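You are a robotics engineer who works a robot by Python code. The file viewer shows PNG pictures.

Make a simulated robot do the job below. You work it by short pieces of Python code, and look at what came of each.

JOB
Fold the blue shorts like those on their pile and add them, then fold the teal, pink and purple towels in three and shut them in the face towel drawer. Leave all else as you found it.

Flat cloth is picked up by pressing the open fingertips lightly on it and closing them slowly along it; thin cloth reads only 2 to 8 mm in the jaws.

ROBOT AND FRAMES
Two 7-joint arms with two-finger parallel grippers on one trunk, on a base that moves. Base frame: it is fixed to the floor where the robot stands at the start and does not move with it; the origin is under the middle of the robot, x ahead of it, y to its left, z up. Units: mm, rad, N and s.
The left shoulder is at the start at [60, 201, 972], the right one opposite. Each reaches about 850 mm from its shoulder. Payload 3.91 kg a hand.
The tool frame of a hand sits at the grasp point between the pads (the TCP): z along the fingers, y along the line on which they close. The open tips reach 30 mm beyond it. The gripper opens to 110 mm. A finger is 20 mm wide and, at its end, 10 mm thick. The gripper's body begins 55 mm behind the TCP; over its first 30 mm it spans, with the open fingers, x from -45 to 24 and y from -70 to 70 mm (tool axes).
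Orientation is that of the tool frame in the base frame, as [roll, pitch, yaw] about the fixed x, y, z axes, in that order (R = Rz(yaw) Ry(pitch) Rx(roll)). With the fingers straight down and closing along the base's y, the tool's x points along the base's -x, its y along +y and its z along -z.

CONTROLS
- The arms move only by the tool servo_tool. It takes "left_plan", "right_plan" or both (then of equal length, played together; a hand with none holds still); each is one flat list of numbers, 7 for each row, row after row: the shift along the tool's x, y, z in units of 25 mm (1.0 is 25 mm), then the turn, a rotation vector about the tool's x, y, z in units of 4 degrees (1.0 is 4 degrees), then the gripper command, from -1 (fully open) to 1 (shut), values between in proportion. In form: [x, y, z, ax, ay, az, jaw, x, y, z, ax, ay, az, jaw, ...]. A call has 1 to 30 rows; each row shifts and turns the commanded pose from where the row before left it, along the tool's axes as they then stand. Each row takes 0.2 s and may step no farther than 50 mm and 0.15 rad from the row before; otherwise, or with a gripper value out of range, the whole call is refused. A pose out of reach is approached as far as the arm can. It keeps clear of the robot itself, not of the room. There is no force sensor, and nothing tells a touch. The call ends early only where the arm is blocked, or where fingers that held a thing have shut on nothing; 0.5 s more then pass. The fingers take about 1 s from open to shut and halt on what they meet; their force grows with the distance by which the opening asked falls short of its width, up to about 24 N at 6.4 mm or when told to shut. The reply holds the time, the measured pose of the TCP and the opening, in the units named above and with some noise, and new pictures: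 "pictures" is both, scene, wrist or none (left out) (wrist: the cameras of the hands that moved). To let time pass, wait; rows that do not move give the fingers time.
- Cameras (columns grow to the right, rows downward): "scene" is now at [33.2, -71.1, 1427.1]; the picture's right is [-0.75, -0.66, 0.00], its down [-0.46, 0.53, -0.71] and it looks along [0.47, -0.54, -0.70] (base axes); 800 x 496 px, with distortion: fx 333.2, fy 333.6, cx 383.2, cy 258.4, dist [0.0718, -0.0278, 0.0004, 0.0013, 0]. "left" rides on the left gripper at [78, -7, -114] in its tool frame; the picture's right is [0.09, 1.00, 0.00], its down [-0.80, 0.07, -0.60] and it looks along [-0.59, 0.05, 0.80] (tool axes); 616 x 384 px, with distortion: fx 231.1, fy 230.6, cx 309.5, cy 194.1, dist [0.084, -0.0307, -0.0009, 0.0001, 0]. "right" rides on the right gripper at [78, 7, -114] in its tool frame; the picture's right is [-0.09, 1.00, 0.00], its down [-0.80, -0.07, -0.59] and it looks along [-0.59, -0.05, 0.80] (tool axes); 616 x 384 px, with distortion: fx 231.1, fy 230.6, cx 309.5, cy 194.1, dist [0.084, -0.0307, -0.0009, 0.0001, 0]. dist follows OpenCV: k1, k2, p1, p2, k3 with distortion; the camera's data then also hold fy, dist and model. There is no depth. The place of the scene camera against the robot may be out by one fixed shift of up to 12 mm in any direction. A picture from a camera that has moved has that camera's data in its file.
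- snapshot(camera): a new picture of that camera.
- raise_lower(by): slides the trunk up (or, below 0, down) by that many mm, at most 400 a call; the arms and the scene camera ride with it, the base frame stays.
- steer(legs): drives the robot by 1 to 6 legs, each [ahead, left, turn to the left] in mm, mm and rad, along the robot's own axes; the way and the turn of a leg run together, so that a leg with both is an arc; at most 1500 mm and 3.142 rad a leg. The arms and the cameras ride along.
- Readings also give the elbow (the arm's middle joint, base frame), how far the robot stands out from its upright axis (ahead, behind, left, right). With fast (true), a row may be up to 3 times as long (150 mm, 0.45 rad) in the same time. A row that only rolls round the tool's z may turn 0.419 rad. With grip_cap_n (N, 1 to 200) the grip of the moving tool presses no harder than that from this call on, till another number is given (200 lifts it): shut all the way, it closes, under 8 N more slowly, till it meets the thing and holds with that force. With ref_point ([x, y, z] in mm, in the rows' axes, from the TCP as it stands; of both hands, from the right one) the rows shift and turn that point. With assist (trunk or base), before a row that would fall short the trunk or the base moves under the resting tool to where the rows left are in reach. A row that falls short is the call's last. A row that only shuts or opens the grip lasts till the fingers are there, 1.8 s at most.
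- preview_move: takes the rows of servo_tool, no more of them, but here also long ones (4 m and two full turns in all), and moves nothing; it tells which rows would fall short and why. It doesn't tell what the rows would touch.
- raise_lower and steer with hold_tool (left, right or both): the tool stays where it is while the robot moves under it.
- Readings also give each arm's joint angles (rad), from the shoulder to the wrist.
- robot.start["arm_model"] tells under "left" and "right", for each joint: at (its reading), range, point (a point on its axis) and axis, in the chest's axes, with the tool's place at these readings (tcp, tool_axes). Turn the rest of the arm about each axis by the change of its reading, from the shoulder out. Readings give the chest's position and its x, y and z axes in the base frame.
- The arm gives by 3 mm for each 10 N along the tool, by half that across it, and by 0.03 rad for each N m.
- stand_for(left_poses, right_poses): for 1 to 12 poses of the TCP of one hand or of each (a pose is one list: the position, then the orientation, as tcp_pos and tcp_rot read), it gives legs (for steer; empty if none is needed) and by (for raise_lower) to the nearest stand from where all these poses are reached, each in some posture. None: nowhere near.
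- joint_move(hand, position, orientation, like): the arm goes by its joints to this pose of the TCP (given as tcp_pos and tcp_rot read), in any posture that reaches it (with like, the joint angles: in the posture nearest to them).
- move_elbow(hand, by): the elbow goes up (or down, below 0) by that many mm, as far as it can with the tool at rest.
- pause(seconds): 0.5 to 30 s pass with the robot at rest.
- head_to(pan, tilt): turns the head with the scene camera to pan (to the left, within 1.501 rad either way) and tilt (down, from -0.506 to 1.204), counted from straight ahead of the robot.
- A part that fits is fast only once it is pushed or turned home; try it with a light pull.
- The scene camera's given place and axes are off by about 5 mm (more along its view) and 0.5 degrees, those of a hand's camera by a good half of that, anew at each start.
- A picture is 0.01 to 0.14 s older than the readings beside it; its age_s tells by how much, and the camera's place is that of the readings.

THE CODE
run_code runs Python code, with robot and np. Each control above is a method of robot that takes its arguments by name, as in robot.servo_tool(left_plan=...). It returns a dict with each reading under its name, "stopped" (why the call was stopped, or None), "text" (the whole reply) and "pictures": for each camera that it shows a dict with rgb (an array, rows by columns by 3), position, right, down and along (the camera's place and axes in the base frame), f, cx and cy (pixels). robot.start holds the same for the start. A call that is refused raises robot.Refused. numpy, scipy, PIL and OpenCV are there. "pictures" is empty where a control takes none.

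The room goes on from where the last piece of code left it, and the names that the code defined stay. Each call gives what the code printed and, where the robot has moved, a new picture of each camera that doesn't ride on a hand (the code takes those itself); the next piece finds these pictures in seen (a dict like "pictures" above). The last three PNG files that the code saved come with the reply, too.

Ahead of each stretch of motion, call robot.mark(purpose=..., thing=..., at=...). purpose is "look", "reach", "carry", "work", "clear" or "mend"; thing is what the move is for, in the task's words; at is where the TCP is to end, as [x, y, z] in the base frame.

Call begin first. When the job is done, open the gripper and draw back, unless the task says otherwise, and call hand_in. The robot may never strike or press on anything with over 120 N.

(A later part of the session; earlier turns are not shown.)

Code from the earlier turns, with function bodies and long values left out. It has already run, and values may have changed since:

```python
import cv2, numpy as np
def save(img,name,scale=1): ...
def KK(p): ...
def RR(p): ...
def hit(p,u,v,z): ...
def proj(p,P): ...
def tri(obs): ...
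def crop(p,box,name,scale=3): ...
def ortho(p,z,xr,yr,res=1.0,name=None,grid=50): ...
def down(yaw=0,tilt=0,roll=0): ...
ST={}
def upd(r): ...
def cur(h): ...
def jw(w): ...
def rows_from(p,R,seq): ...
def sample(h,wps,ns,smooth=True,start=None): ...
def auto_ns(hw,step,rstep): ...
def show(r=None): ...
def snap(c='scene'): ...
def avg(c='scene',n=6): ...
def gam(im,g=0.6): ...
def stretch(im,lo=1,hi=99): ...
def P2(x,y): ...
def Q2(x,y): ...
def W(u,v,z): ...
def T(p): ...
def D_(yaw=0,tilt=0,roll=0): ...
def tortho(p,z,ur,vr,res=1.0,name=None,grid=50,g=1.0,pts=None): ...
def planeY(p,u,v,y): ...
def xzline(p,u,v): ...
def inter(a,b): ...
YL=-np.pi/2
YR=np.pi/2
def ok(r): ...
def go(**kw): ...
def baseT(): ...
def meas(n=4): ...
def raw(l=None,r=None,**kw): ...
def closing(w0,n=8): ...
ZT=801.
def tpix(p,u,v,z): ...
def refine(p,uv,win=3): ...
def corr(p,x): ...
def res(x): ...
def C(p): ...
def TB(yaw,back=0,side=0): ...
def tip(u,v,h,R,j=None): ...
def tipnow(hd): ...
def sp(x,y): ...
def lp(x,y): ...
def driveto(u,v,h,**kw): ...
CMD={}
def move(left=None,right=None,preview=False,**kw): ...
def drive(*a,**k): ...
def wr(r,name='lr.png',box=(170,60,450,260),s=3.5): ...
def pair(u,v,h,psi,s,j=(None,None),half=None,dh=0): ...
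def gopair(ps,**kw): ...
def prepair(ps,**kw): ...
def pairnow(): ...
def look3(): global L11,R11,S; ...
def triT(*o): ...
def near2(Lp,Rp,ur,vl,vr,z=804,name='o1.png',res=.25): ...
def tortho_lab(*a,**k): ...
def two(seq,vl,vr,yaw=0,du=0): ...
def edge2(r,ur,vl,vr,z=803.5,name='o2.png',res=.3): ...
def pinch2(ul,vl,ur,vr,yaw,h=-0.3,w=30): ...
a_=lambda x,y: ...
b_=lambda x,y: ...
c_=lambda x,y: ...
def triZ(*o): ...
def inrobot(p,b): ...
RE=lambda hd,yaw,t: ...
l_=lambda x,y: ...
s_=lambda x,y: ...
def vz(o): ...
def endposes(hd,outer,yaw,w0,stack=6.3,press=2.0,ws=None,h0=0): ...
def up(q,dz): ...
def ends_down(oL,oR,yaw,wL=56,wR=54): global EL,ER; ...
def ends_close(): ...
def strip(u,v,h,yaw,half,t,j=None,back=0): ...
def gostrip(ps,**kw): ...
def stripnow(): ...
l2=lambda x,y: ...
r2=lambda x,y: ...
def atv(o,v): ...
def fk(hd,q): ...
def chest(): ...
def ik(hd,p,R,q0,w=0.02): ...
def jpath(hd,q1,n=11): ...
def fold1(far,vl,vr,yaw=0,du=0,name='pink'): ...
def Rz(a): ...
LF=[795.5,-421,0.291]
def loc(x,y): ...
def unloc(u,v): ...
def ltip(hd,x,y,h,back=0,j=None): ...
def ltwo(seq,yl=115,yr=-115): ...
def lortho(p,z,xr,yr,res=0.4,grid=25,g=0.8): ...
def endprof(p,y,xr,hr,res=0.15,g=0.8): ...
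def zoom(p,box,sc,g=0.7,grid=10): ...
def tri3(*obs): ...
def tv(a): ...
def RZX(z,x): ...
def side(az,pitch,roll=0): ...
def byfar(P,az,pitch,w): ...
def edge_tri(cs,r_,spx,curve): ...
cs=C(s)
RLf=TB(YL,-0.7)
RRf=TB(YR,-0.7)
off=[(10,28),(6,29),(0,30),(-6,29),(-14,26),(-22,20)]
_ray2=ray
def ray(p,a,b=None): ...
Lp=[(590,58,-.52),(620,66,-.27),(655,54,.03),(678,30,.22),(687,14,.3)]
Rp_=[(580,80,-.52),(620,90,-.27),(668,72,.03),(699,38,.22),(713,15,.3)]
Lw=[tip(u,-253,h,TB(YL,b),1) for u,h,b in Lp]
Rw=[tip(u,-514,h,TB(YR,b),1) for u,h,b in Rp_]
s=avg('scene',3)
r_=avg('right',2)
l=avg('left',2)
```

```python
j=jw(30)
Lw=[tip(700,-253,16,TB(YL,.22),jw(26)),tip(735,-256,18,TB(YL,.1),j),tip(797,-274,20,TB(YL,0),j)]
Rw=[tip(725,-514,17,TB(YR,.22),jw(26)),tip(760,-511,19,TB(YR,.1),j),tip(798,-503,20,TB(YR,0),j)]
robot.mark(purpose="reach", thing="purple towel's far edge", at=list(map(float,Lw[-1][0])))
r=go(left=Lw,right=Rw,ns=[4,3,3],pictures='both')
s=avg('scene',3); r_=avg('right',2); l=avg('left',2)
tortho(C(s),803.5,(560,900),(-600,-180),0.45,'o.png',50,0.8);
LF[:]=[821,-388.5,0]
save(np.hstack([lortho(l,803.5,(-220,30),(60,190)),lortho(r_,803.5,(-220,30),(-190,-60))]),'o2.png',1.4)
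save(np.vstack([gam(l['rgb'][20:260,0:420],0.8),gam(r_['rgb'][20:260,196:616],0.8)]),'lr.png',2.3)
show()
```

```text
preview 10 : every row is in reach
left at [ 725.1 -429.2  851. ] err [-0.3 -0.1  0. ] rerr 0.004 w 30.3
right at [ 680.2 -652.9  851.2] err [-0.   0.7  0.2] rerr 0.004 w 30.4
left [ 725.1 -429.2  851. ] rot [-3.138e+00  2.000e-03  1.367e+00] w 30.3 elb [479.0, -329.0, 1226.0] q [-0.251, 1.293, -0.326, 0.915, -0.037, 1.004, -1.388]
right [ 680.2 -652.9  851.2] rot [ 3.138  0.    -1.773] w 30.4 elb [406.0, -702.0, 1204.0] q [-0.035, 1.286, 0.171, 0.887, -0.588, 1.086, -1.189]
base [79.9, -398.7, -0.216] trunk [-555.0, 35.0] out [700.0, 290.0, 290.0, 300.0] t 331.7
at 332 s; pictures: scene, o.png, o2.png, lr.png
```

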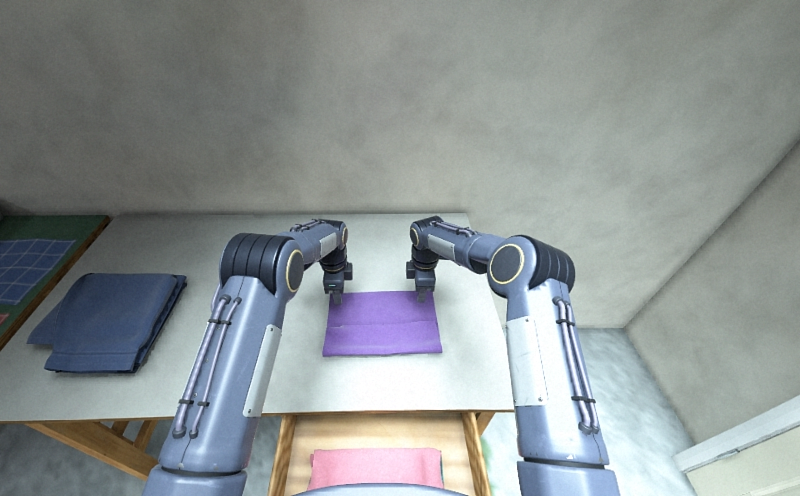

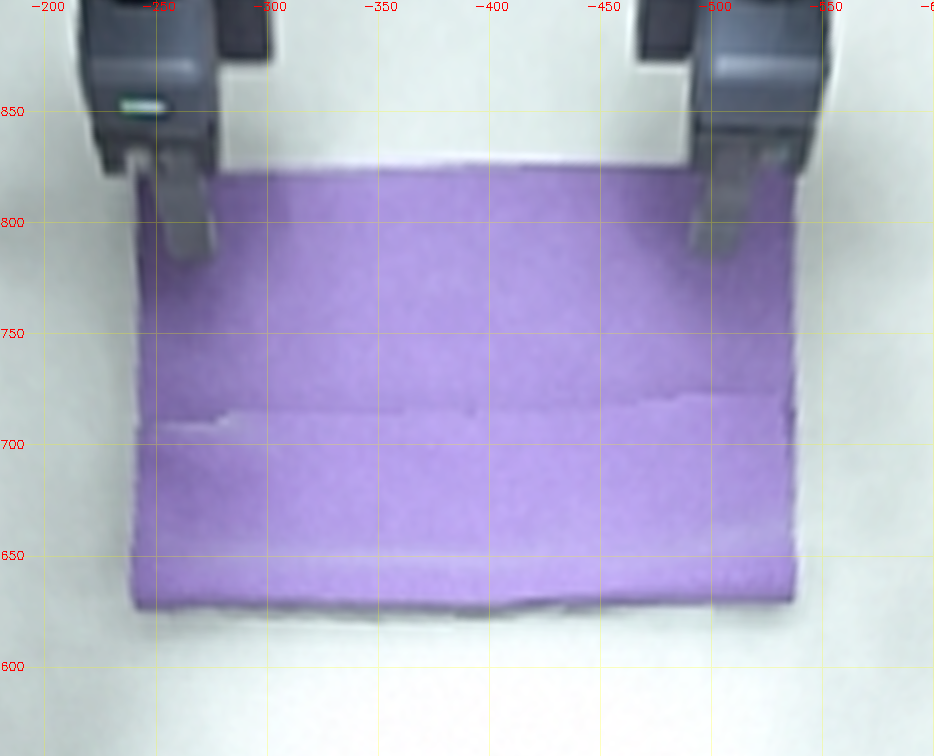

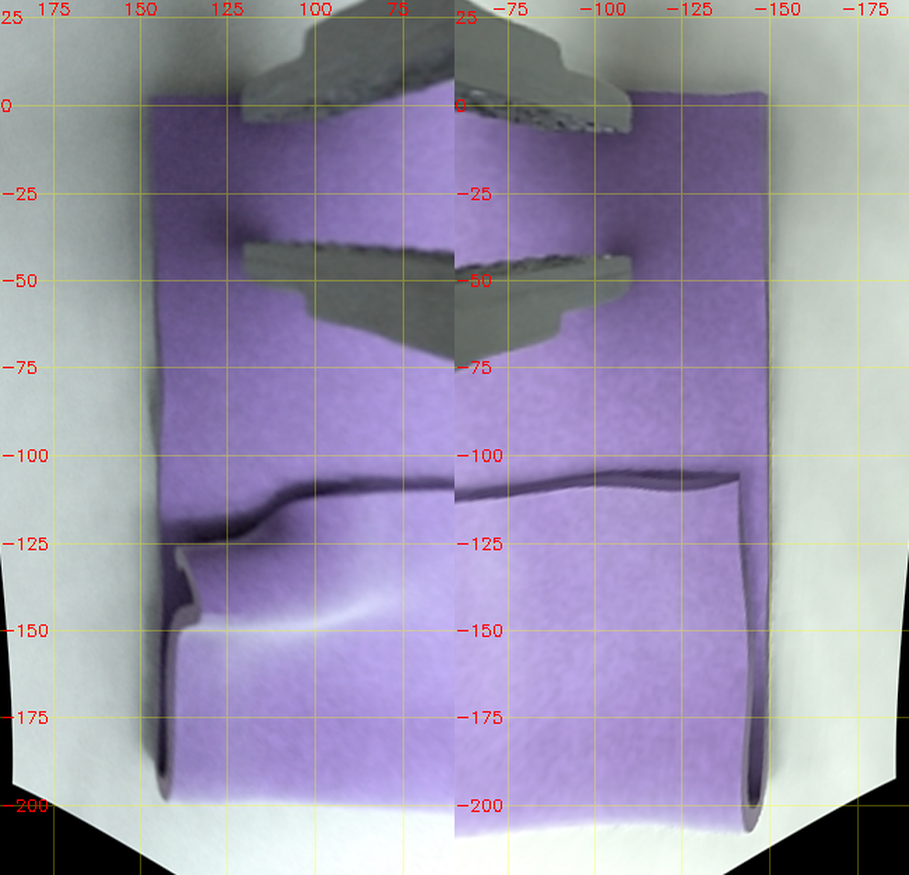

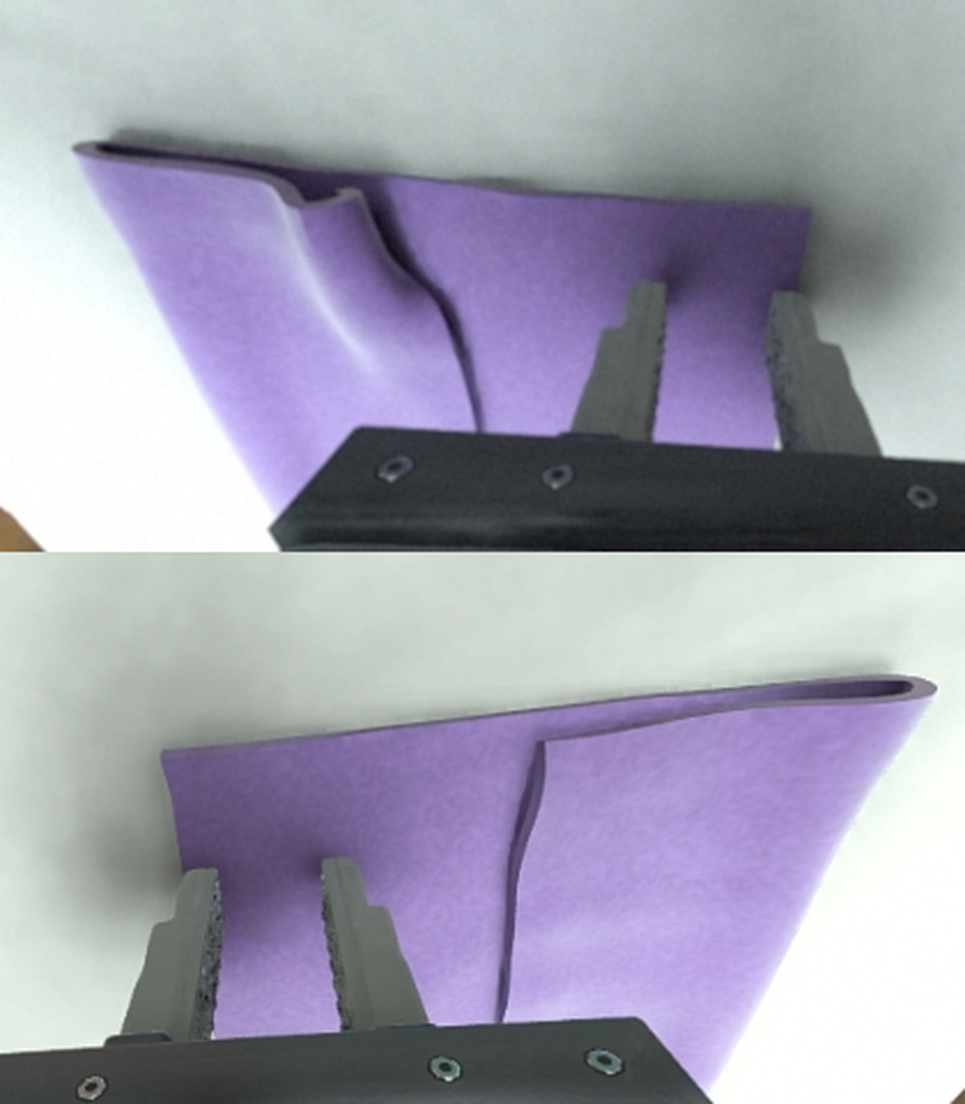

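```python
LF[:]=[824,-389,0]
r=pinch2(*loc(-24.5,112),*loc(-23.5,-112),0,h=0)
l=avg('left',2); r_=avg('right',2)
save(np.vstack([gam(l['rgb'][60:260,120:500],0.8),gam(r_['rgb'][60:260,120:500],0.8)]),'lr.png',2.4)
show()
```

```text
preview 4 : every row is in reach
pressed [ 799.8 -277.5    2.6] [ 800.7 -500.9    2.6]
L [ 799.8 -277.7  833.5] 4.2 R [ 801.  -500.6  833.6] 4.9 t 340.2
left [ 727.4 -433.2  833.5] rot [3.138 0.005 1.368] w 4.2 elb [483.0, -331.0, 1212.0] q [-0.239, 1.337, -0.321, 0.883, -0.037, 0.983, -1.382]
right [ 683.6 -651.8  833.6] rot [-3.136  0.004 -1.775] w 4.9 elb [411.0, -700.0, 1191.0] q [-0.03, 1.328, 0.166, 0.86, -0.592, 1.058, -1.189]
base [79.9, -398.7, -0.216] trunk [-555.0, 35.0] out [700.0, 290.0, 290.0, 290.0] t 340.2
at 340 s; pictures: scene, lr.png
```

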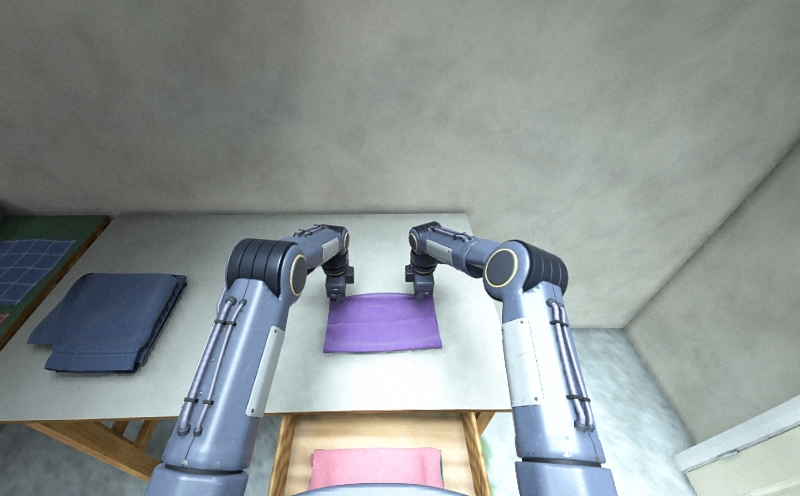

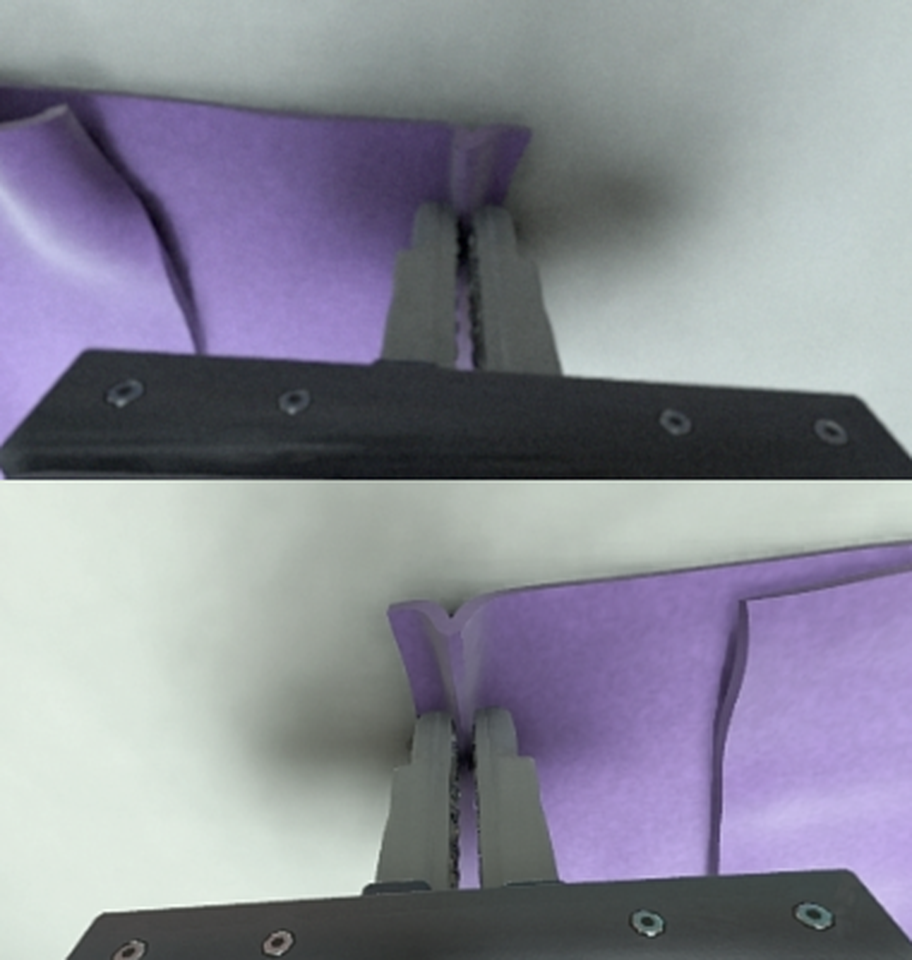

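```python
robot.mark(purpose="work", thing="fold the purple towel's far third", at=list(map(float,W(*loc(-142,112),ZT+45))))
seq=[(-33.5,35,-.12,1),(-58.5,57,-.28,1),(-89.5,63,-.42,1),(-122.5,47,-.52,1),(-143,19,-.55,1),
     (-144,22,-.48,jw(18)),(-143,28,-.22,jw(42)),(-142,28,0.0,jw(48))]
r=go(**ltwo(seq,112,-112),ns=[2,2,2,2,3,2,2,2],pictures='both')
l=avg('left',2); r_=avg('right',2); s=avg('scene',5)
save(np.vstack([gam(l['rgb'][20:260,100:520],0.8),gam(r_['rgb'][20:260,100:520],0.8)]),'lr.png',2.3)
save(lortho(C(s),820,(-230,-50),(-190,190),0.35),'o2.png',1.0)
show()
```

```text
preview 17 : every row is in reach
left at [ 611.2 -409.4  858.7] err [-1.  -0.6 -0.3] rerr 0.002 w 47.9
right at [ 567.1 -628.3  859.9] err [ 0.1 -0.1  0.9] rerr 0.004 w 47.6
left [ 611.2 -409.4  858.7] rot [-3.142e+00 -2.000e-03  1.368e+00] w 47.9 elb [419.0, -358.0, 1307.0] q [-0.515, 1.098, -0.546, 1.524, 0.22, 0.681, -1.51]
right [ 567.1 -628.3  859.9] rot [-3.142e+00  2.000e-03 -1.777e+00] w 47.6 elb [362.0, -732.0, 1279.0] q [-0.002, 1.016, 0.204, 1.515, -0.75, 0.817, -0.89]
base [79.9, -398.7, -0.218] trunk [-555.0, 35.0] out [580.0, 290.0, 300.0, 340.0] t 344.8
at 345 s; pictures: scene, lr.png, o2.png
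```

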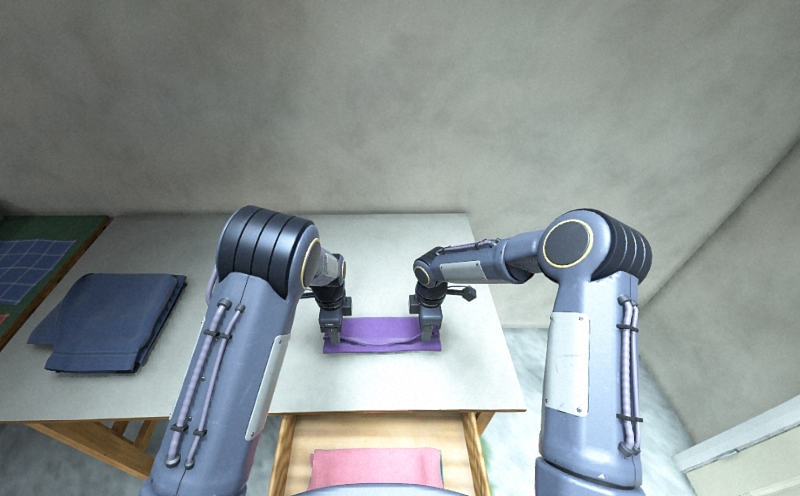

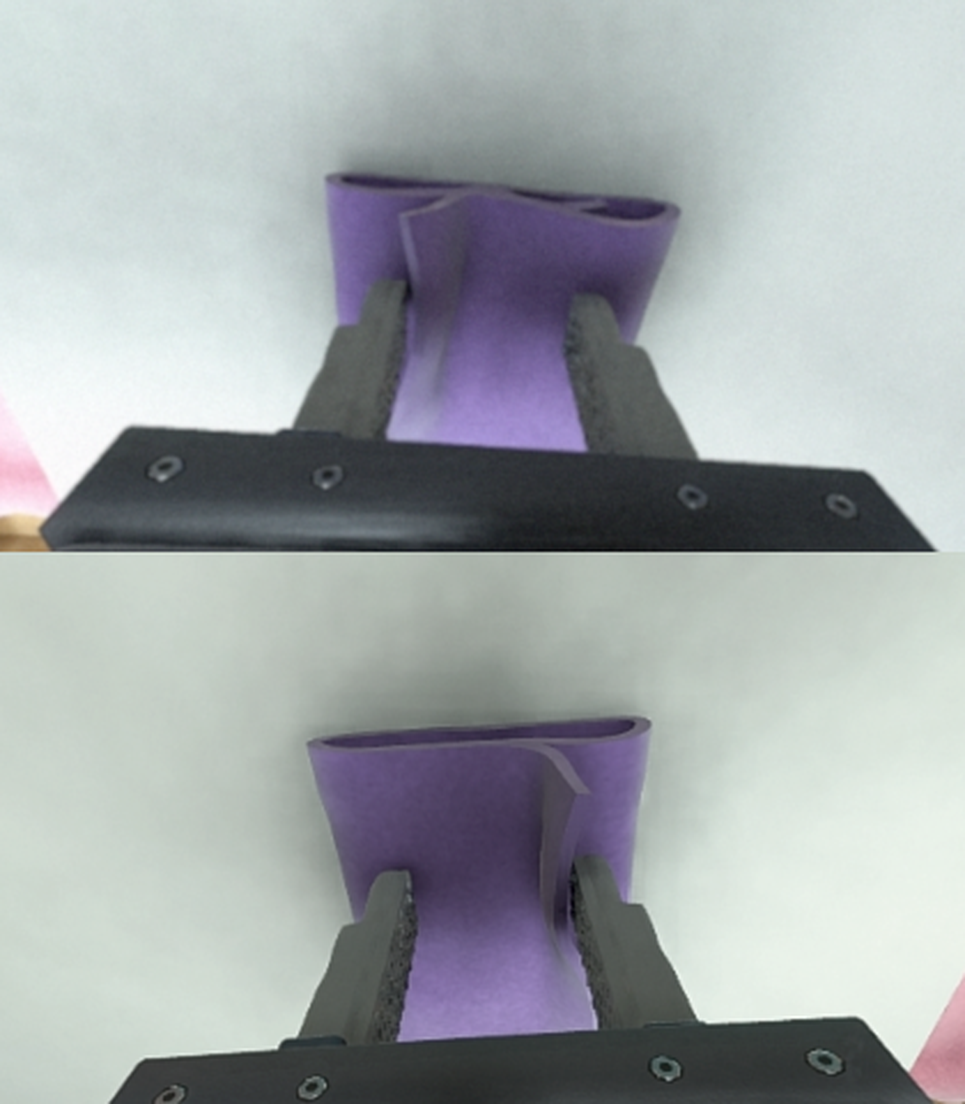

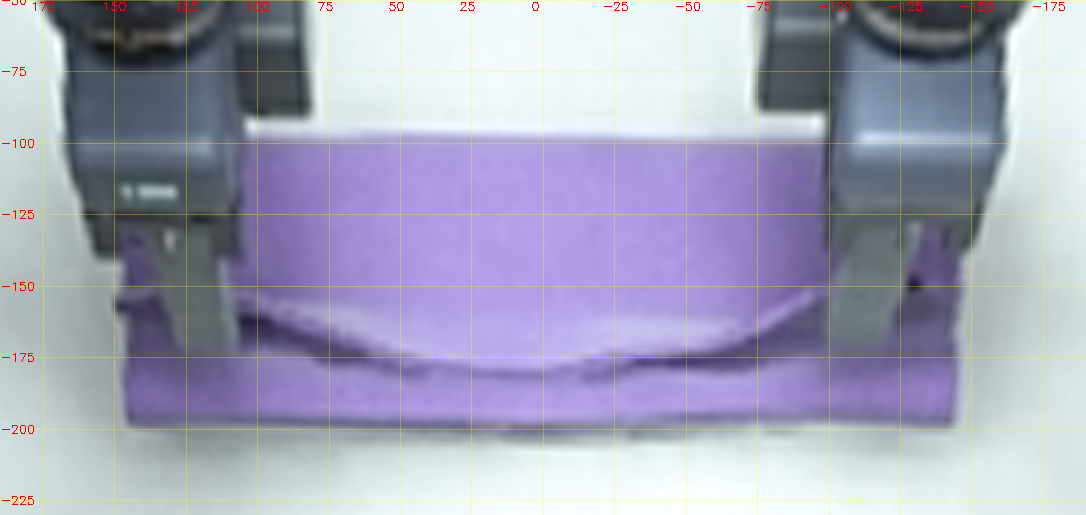

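```python
robot.mark(purpose="work", thing="roll out the purple towel's hem", at=list(map(float,W(*loc(-202,112),ZT+55))))
j=jw(48)
r=go(**ltwo([(-165,26,.13,j),(-204,25,.15,j),(-210,46,.08,j)],112,-112),ns=[2,4,2])
robot.mark(purpose="reach", thing="purple towel's ends", at=list(map(float,W(*loc(-143,123),ZT+82))))
r=go(left=[tip(*loc(-143,123),52,RE('left',0,-.11),jw(56))],right=[tip(*loc(-143,-126),52,RE('right',0,.11),jw(54))],ns=[12],pictures='both')
l=avg('left',3); r_=avg('right',3); s=avg('scene',4)
save(np.hstack([lortho(l,808,(-220,-60),(70,190),0.3,10),lortho(r_,808,(-220,-60),(-190,-70),0.3,10)]),'o2.png',1.3)
save(np.vstack([gam(l['rgb'][20:260,100:520],0.9),gam(r_['rgb'][20:260,100:520],0.9)]),'lr.png',2.0)
save(lortho(C(s),810,(-230,-50),(-190,190),0.35),'o.png',1.0)
show()
```

```text
preview 8 : every row is in reach
left at [ 547.8 -395.9  876.8] err [-0.1 -0.3 -0.1] rerr 0.003 w 47.9
right at [ 502.9 -614.9  877.5] err [0.2 0.1 0.6] rerr 0.004 w 47.6
preview 12 : every row is in reach
left at [ 613.6 -394.9  882. ] err [-0.5 -0.3 -0.8] rerr 0.007 w 54.9
right at [ 563.4 -645.1  884. ] err [ 0.9 -0.2  1.2] rerr 0.005 w 53.6
left [ 613.6 -394.9  882. ] rot [-3.035e+00 -2.000e-03  2.944e+00] w 54.9 elb [396.0, -389.0, 1309.0] q [-0.634, 1.133, -0.845, 1.564, 0.728, 0.815, -0.372]
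right [ 563.4 -645.1  884. ] rot [ 3.033 -0.004  2.936] w 53.6 elb [346.0, -706.0, 1316.0] q [-0.126, 0.918, -0.073, 1.545, -0.278, 0.721, 0.281]
base [79.9, -398.7, -0.216] trunk [-555.0, 35.0] out [580.0, 290.0, 300.0, 300.0] t 349.7
at 350 s; pictures: scene, o2.png, lr.png, o.png
```

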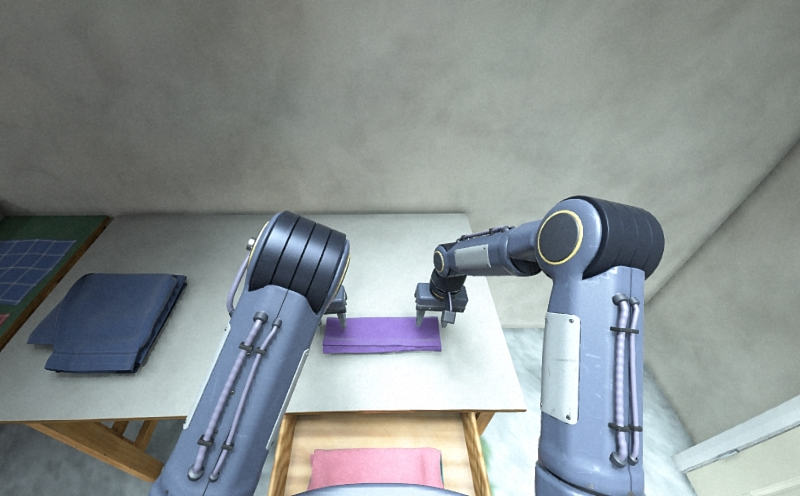

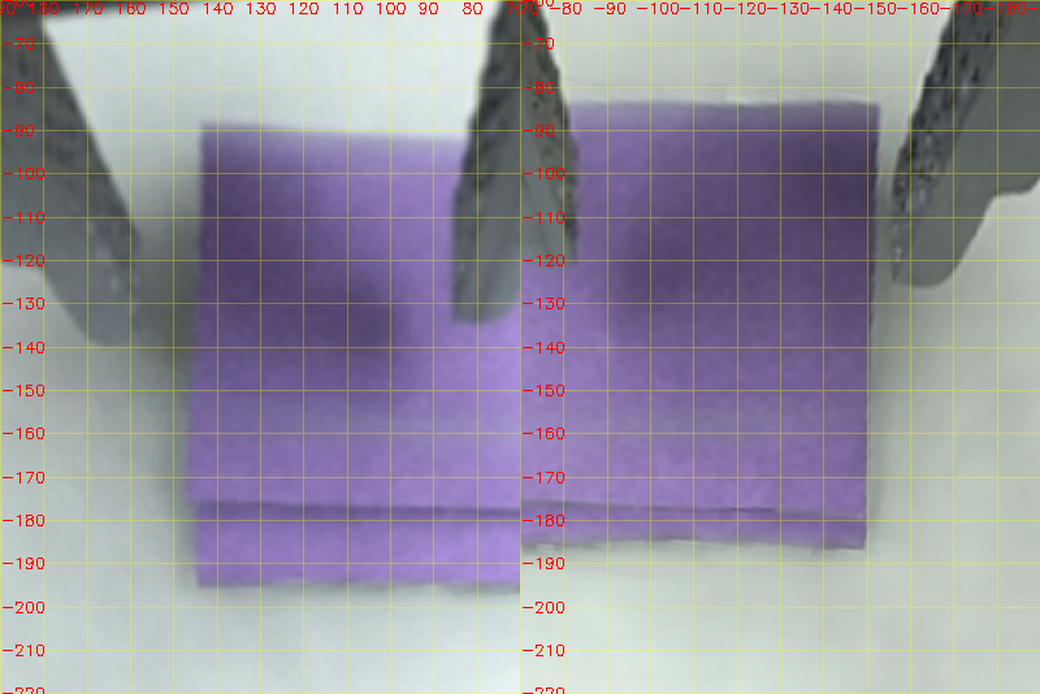

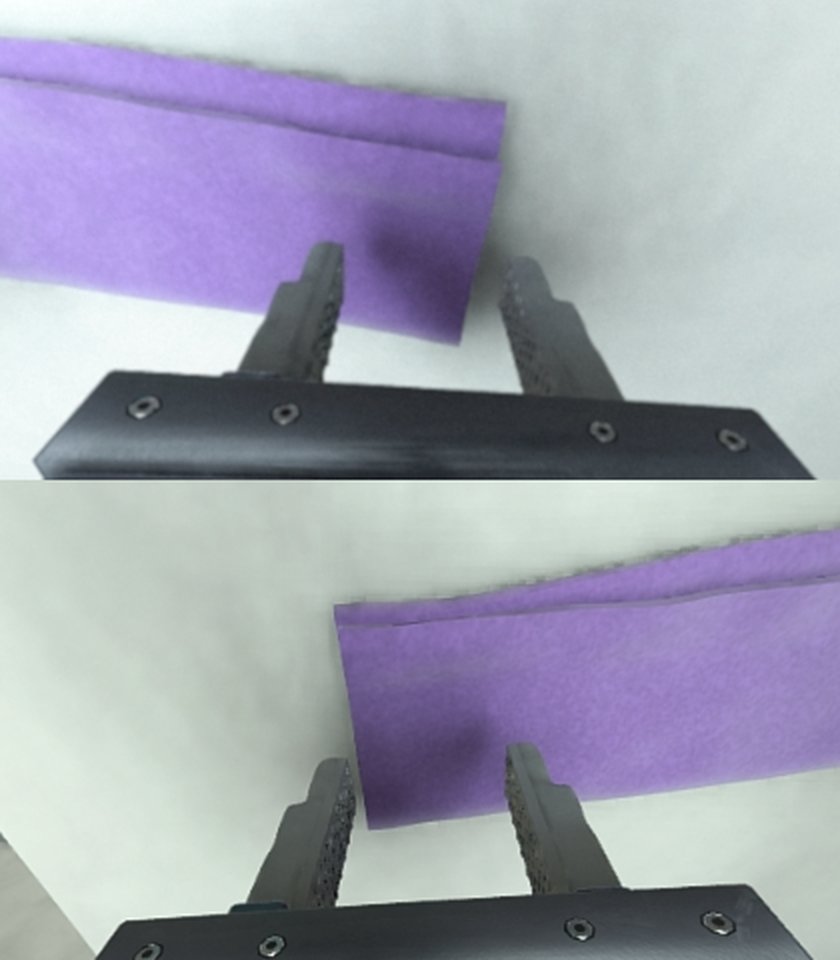

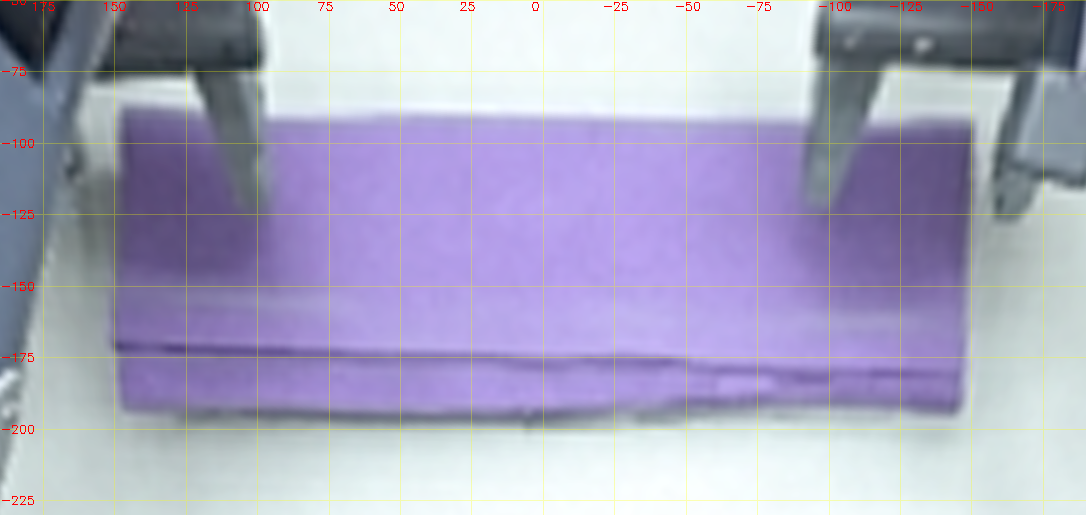

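```python
robot.mark(purpose="reach", thing="purple towel's ends", at=list(map(float,W(*loc(-141,122),ZT+32))))
r=ends_down(loc(-141,151),loc(-139,-155.5),0)
r=ends_close()
print(r['stopped'])
show(); print(stripnow())
l=avg('left',2); r_=avg('right',2)
save(np.vstack([gam(l['rgb'][60:260,120:500],0.9),gam(r_['rgb'][60:260,120:500],0.9)]),'lr.png',2.4)
```

```text
preview 5 : every row is in reach
left at [ 616.1 -395.9  835.4] err [ 0.2 -0.3  2.9] rerr 0.010 w 54.7
right at [ 565.6 -647.2  835. ] err [-0.4  0.5  2.5] rerr 0.008 w 53.7
[ 683.2 -266.6    4.6] [ 684.7 -516.8    4.2]
left at [ 613.8 -412.3  836.4] err [ 1.3 -0.3  4.2] rerr 0.011 w 11.2
right at [ 570.2 -632.4  835.1] err [ 1.  -0.2  2.9] rerr 0.014 w 11.1
None
left [ 613.8 -412.3  836.4] rot [-2.897  0.007  2.93 ] w 11.2 elb [431.0, -366.0, 1284.0] q [-0.485, 1.173, -0.688, 1.531, 0.833, 0.737, -0.51]
right [ 570.2 -632.4  835.1] rot [2.89  0.01  2.939] w 11.1 elb [363.0, -737.0, 1274.0] q [0.017, 1.026, 0.035, 1.513, -0.227, 0.606, 0.169]
base [79.9, -398.7, -0.216] trunk [-555.0, 35.0] out [580.0, 290.0, 300.0, 330.0] t 353.4
[ 6.85400e+02 -3.92200e+02  5.65000e+00  9.00000e-03  1.04806e+02]
at 353 s; pictures: scene, lr.png
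```

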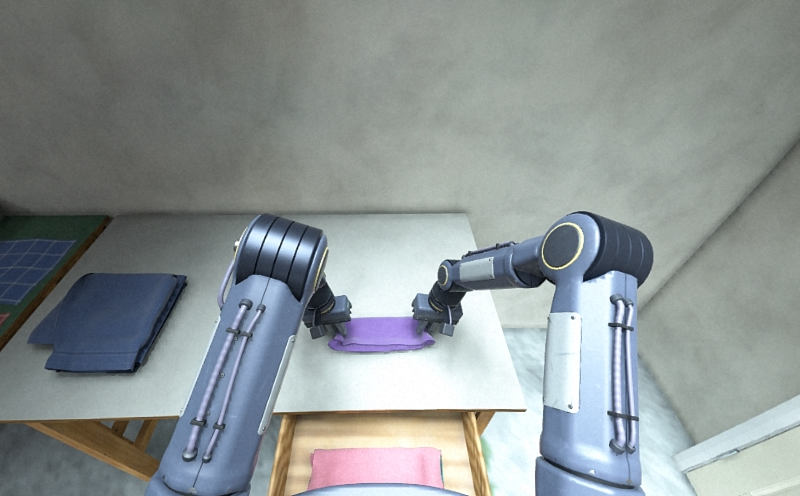

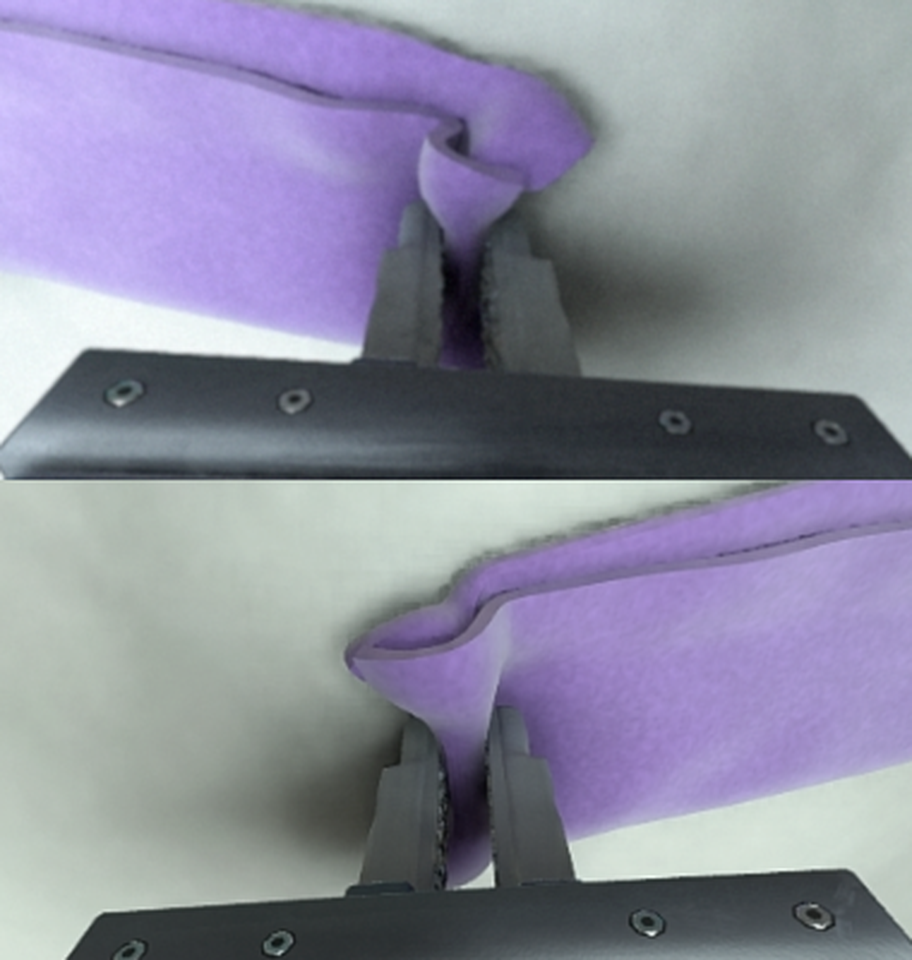

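```python
robot.mark(purpose="carry", thing="purple towel to the drawer", at=list(map(float,W(398,-268,ZT-62))))
u0,v0,h0,y0,hf=stripnow()
r=gostrip([(u0,v0,25,y0,hf,.24,1),(u0-15,v0,58,y0*0.7,hf,.22,1),(635,-385,70,0,hf,.18,1)],ns=[2,2,2])
print(ST['left_gripper_width'],ST['right_gripper_width'])
driveto(91,-378,0)
CMD.clear()
print(baseT(),stripnow())
l=avg('left',2); r_=avg('right',2); s=avg('scene',4)
save(np.vstack([gam(l['rgb'][0:300,60:560],0.9),gam(r_['rgb'][0:300,60:560],0.9)]),'lr.png',1.6)
tortho(C(s),698,(280,520),(-620,-140),0.5,'o.png',20,1.0);
show()
```

```text
preview 6 : every row is in reach
left at [ 567.  -396.7  901.1] err [0.4 0.5 0.6] rerr 0.007 w 10.4
right at [ 521.3 -612.6  900.1] err [-0.8  0.4 -0.4] rerr 0.008 w 10.5
10.4 10.5
base(T) [  89.551 -378.518    0.   ] L [ 566.6 -278.    70.9] R [ 568.2 -487.6   69.7]
(np.float64(89.55135039228061), np.float64(-378.51810477560906), 0.0) [ 5.67400e+02 -3.82800e+02  7.03000e+01  8.00000e-03  1.04805e+02]
left [ 499.9 -381.1  901.4] rot [-2.957e+00  2.000e-03  2.944e+00] w 10.4 elb [307.0, -352.0, 1346.0] q [-0.677, 0.991, -0.803, 1.758, 0.754, 0.745, -0.447]
right [ 457.1 -597.7  900.2] rot [2.953 0.003 2.955] w 10.5 elb [257.0, -700.0, 1341.0] q [-0.127, 0.806, -0.023, 1.745, -0.251, 0.621, 0.3]
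base [11.4, -388.8, -0.203] trunk [-555.0, 35.0] out [530.0, 290.0, 300.0, 320.0] t 356.6
at 357 s; pictures: scene, lr.png, o.png
```

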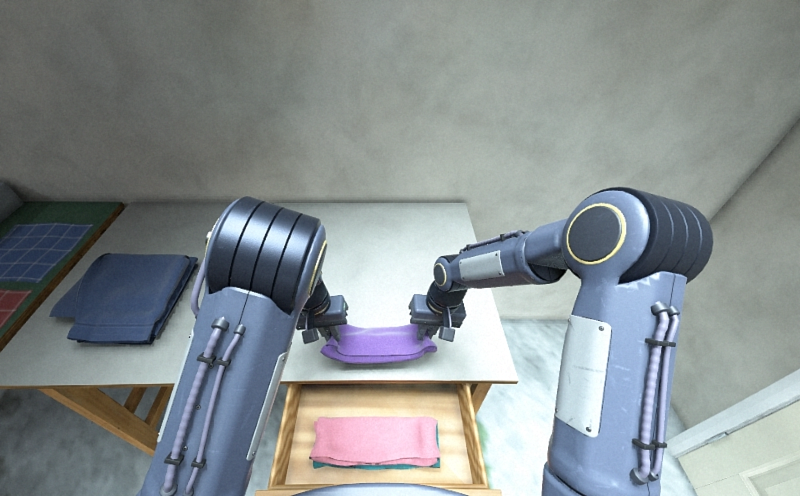

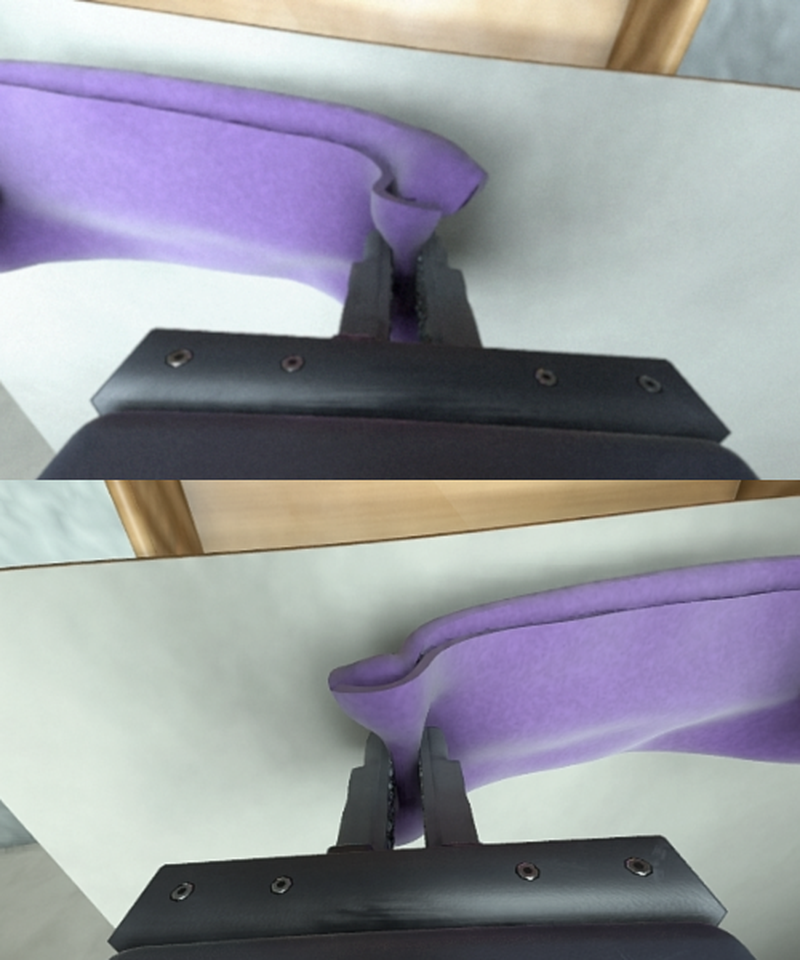

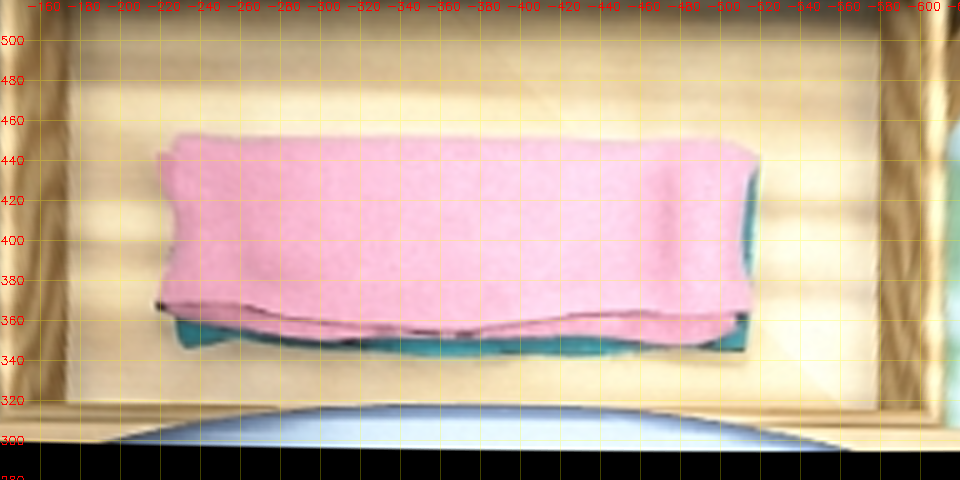

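```python
r=gostrip([(488,-376,60,0,hf,.14,1),(412,-372,20,0,hf,.1,1),(400,-371,-35,0,hf,.08,1),(400,-371,-76,0,hf,.06,1)],ns=[3,3,3,3],pictures='both')
l=avg('left',2); r_=avg('right',2); s=avg('scene',3)
save(np.vstack([gam(l['rgb'][0:300,60:560],0.9),gam(r_['rgb'][0:300,60:560],0.9)]),'lr.png',1.8)
save(gam(s['rgb'][380:496,250:500],1.0),'z.png',4)
show()
```

```text
preview 12 : every row is in reach
left at [ 338.7 -339.8  754.7] err [ 0.2 -0.2 -0.2] rerr 0.005 w 10.4
right at [ 295.4 -547.8  754.7] err [-0.1  0.6 -0.2] rerr 0.003 w 10.4
left [ 338.7 -339.8  754.7] rot [-3.077  0.     2.939] w 10.4 elb [411.0, -267.0, 1258.0] q [-0.161, 1.147, -0.094, 2.194, 0.883, -0.257, -0.742]
right [ 295.4 -547.8  754.7] rot [ 3.082e+00 -2.000e-03  2.937e+00] w 10.4 elb [326.0, -560.0, 1270.0] q [-0.487, 1.22, -0.33, 2.171, -0.281, -0.134, 0.63]
base [11.4, -388.8, -0.203] trunk [-555.0, 35.0] out [430.0, 290.0, 290.0, 300.0] t 359.5
at 359 s; pictures: scene, lr.png, z.png
```

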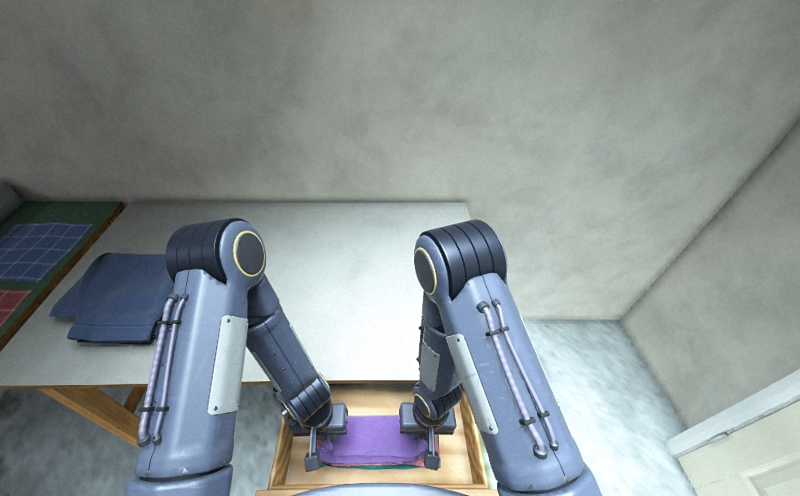

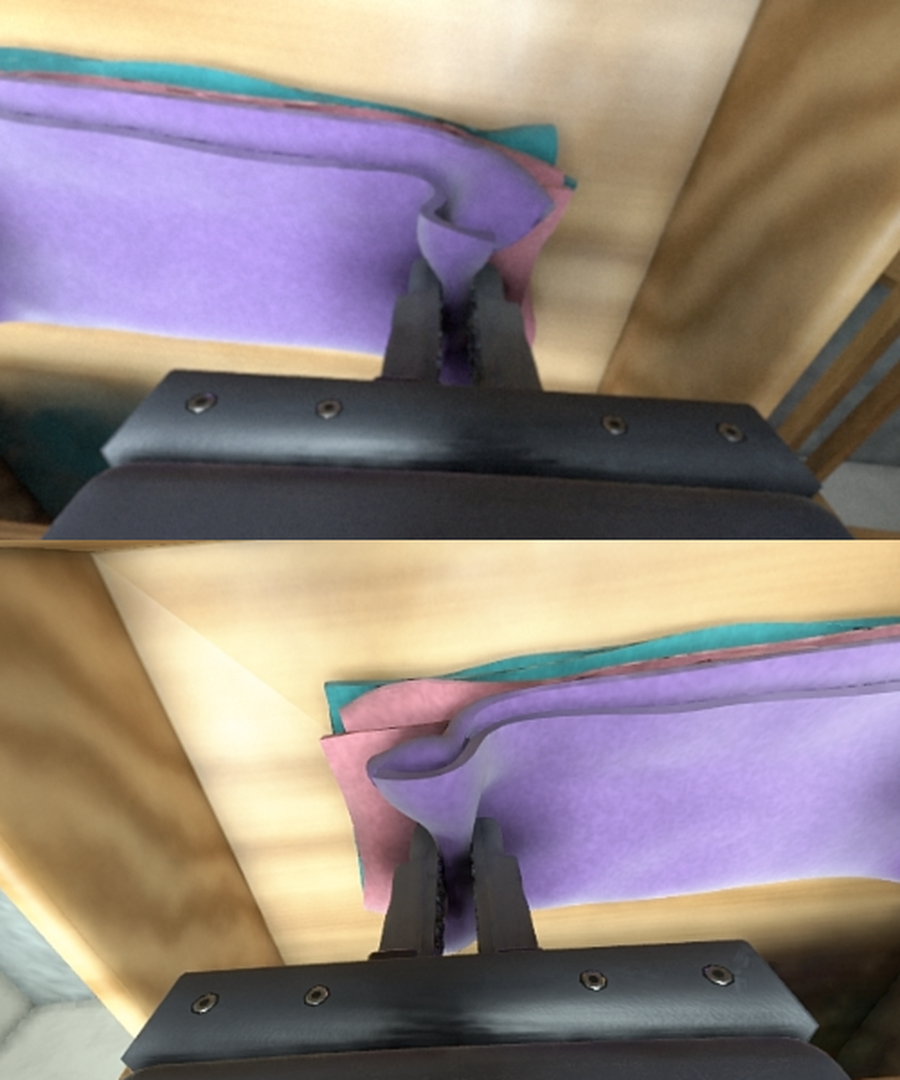

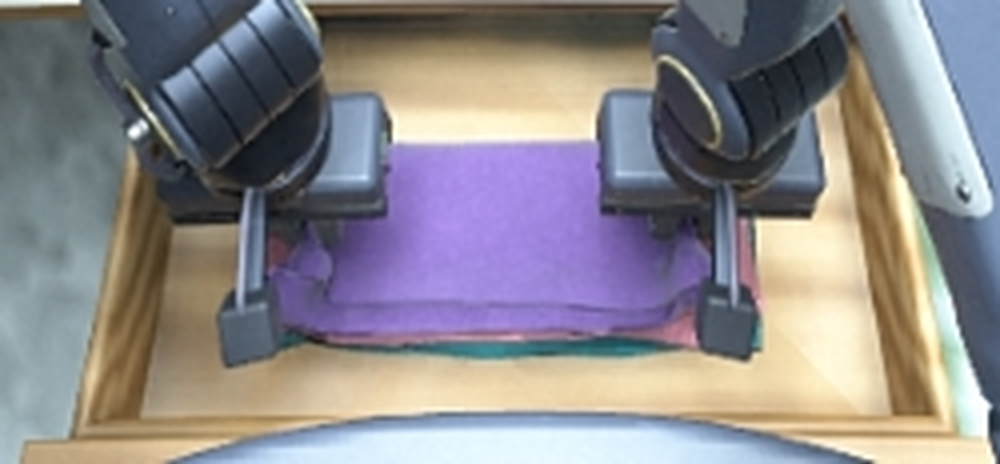

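```python
r=gostrip([(399,-372,-93,0,hf,.03,1)],ns=[2])
robot.mark(purpose="clear", thing="purple towel", at=list(map(float,W(399,-247,ZT-58))))
r=gostrip([(399,-372,-92,0,hf+7,-.03,jw(24)),(399,-372,-88,0,hf+20,-.12,jw(48))],ns=[2,3],pictures='both')
l=avg('left',2); r_=avg('right',2); s=avg('scene',3)
save(np.vstack([gam(l['rgb'][0:300,60:560],0.8),gam(r_['rgb'][0:300,60:560],0.8)]),'lr.png',1.8)
save(gam(s['rgb'][380:496,250:500],1.0),'z.png',4)
show()
```

```text
preview 2 : every row is in reach
left at [ 337.5 -340.9  739. ] err [0.4 0.4 1. ] rerr 0.005 w 10.4
right at [ 294.8 -547.1  738.9] err [0.3 1.2 0.9] rerr 0.004 w 10.2
preview 5 : every row is in reach
left at [ 340.8 -326.6  742.9] err [ 0.6 -0.5  0.1] rerr 0.007 w 48.5
right at [ 292.  -562.7  742.9] err [0.6 0.8 0.1] rerr 0.006 w 47.9
left [ 340.8 -326.6  742.9] rot [ 3.028e+00 -2.000e-03  2.937e+00] w 48.5 elb [389.0, -338.0, 1254.0] q [-0.377, 1.237, -0.232, 2.15, 1.15, -0.246, -0.836]
right [ 292.  -562.7  742.9] rot [-3.027e+00  2.000e-03  2.937e+00] w 47.9 elb [317.0, -496.0, 1256.0] q [-0.66, 1.328, -0.429, 2.128, -0.183, -0.058, 0.681]
base [11.4, -388.8, -0.203] trunk [-555.0, 35.0] out [430.0, 290.0, 290.0, 300.0] t 362.0
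at 362 s; pictures: scene, lr.png, z.png
```

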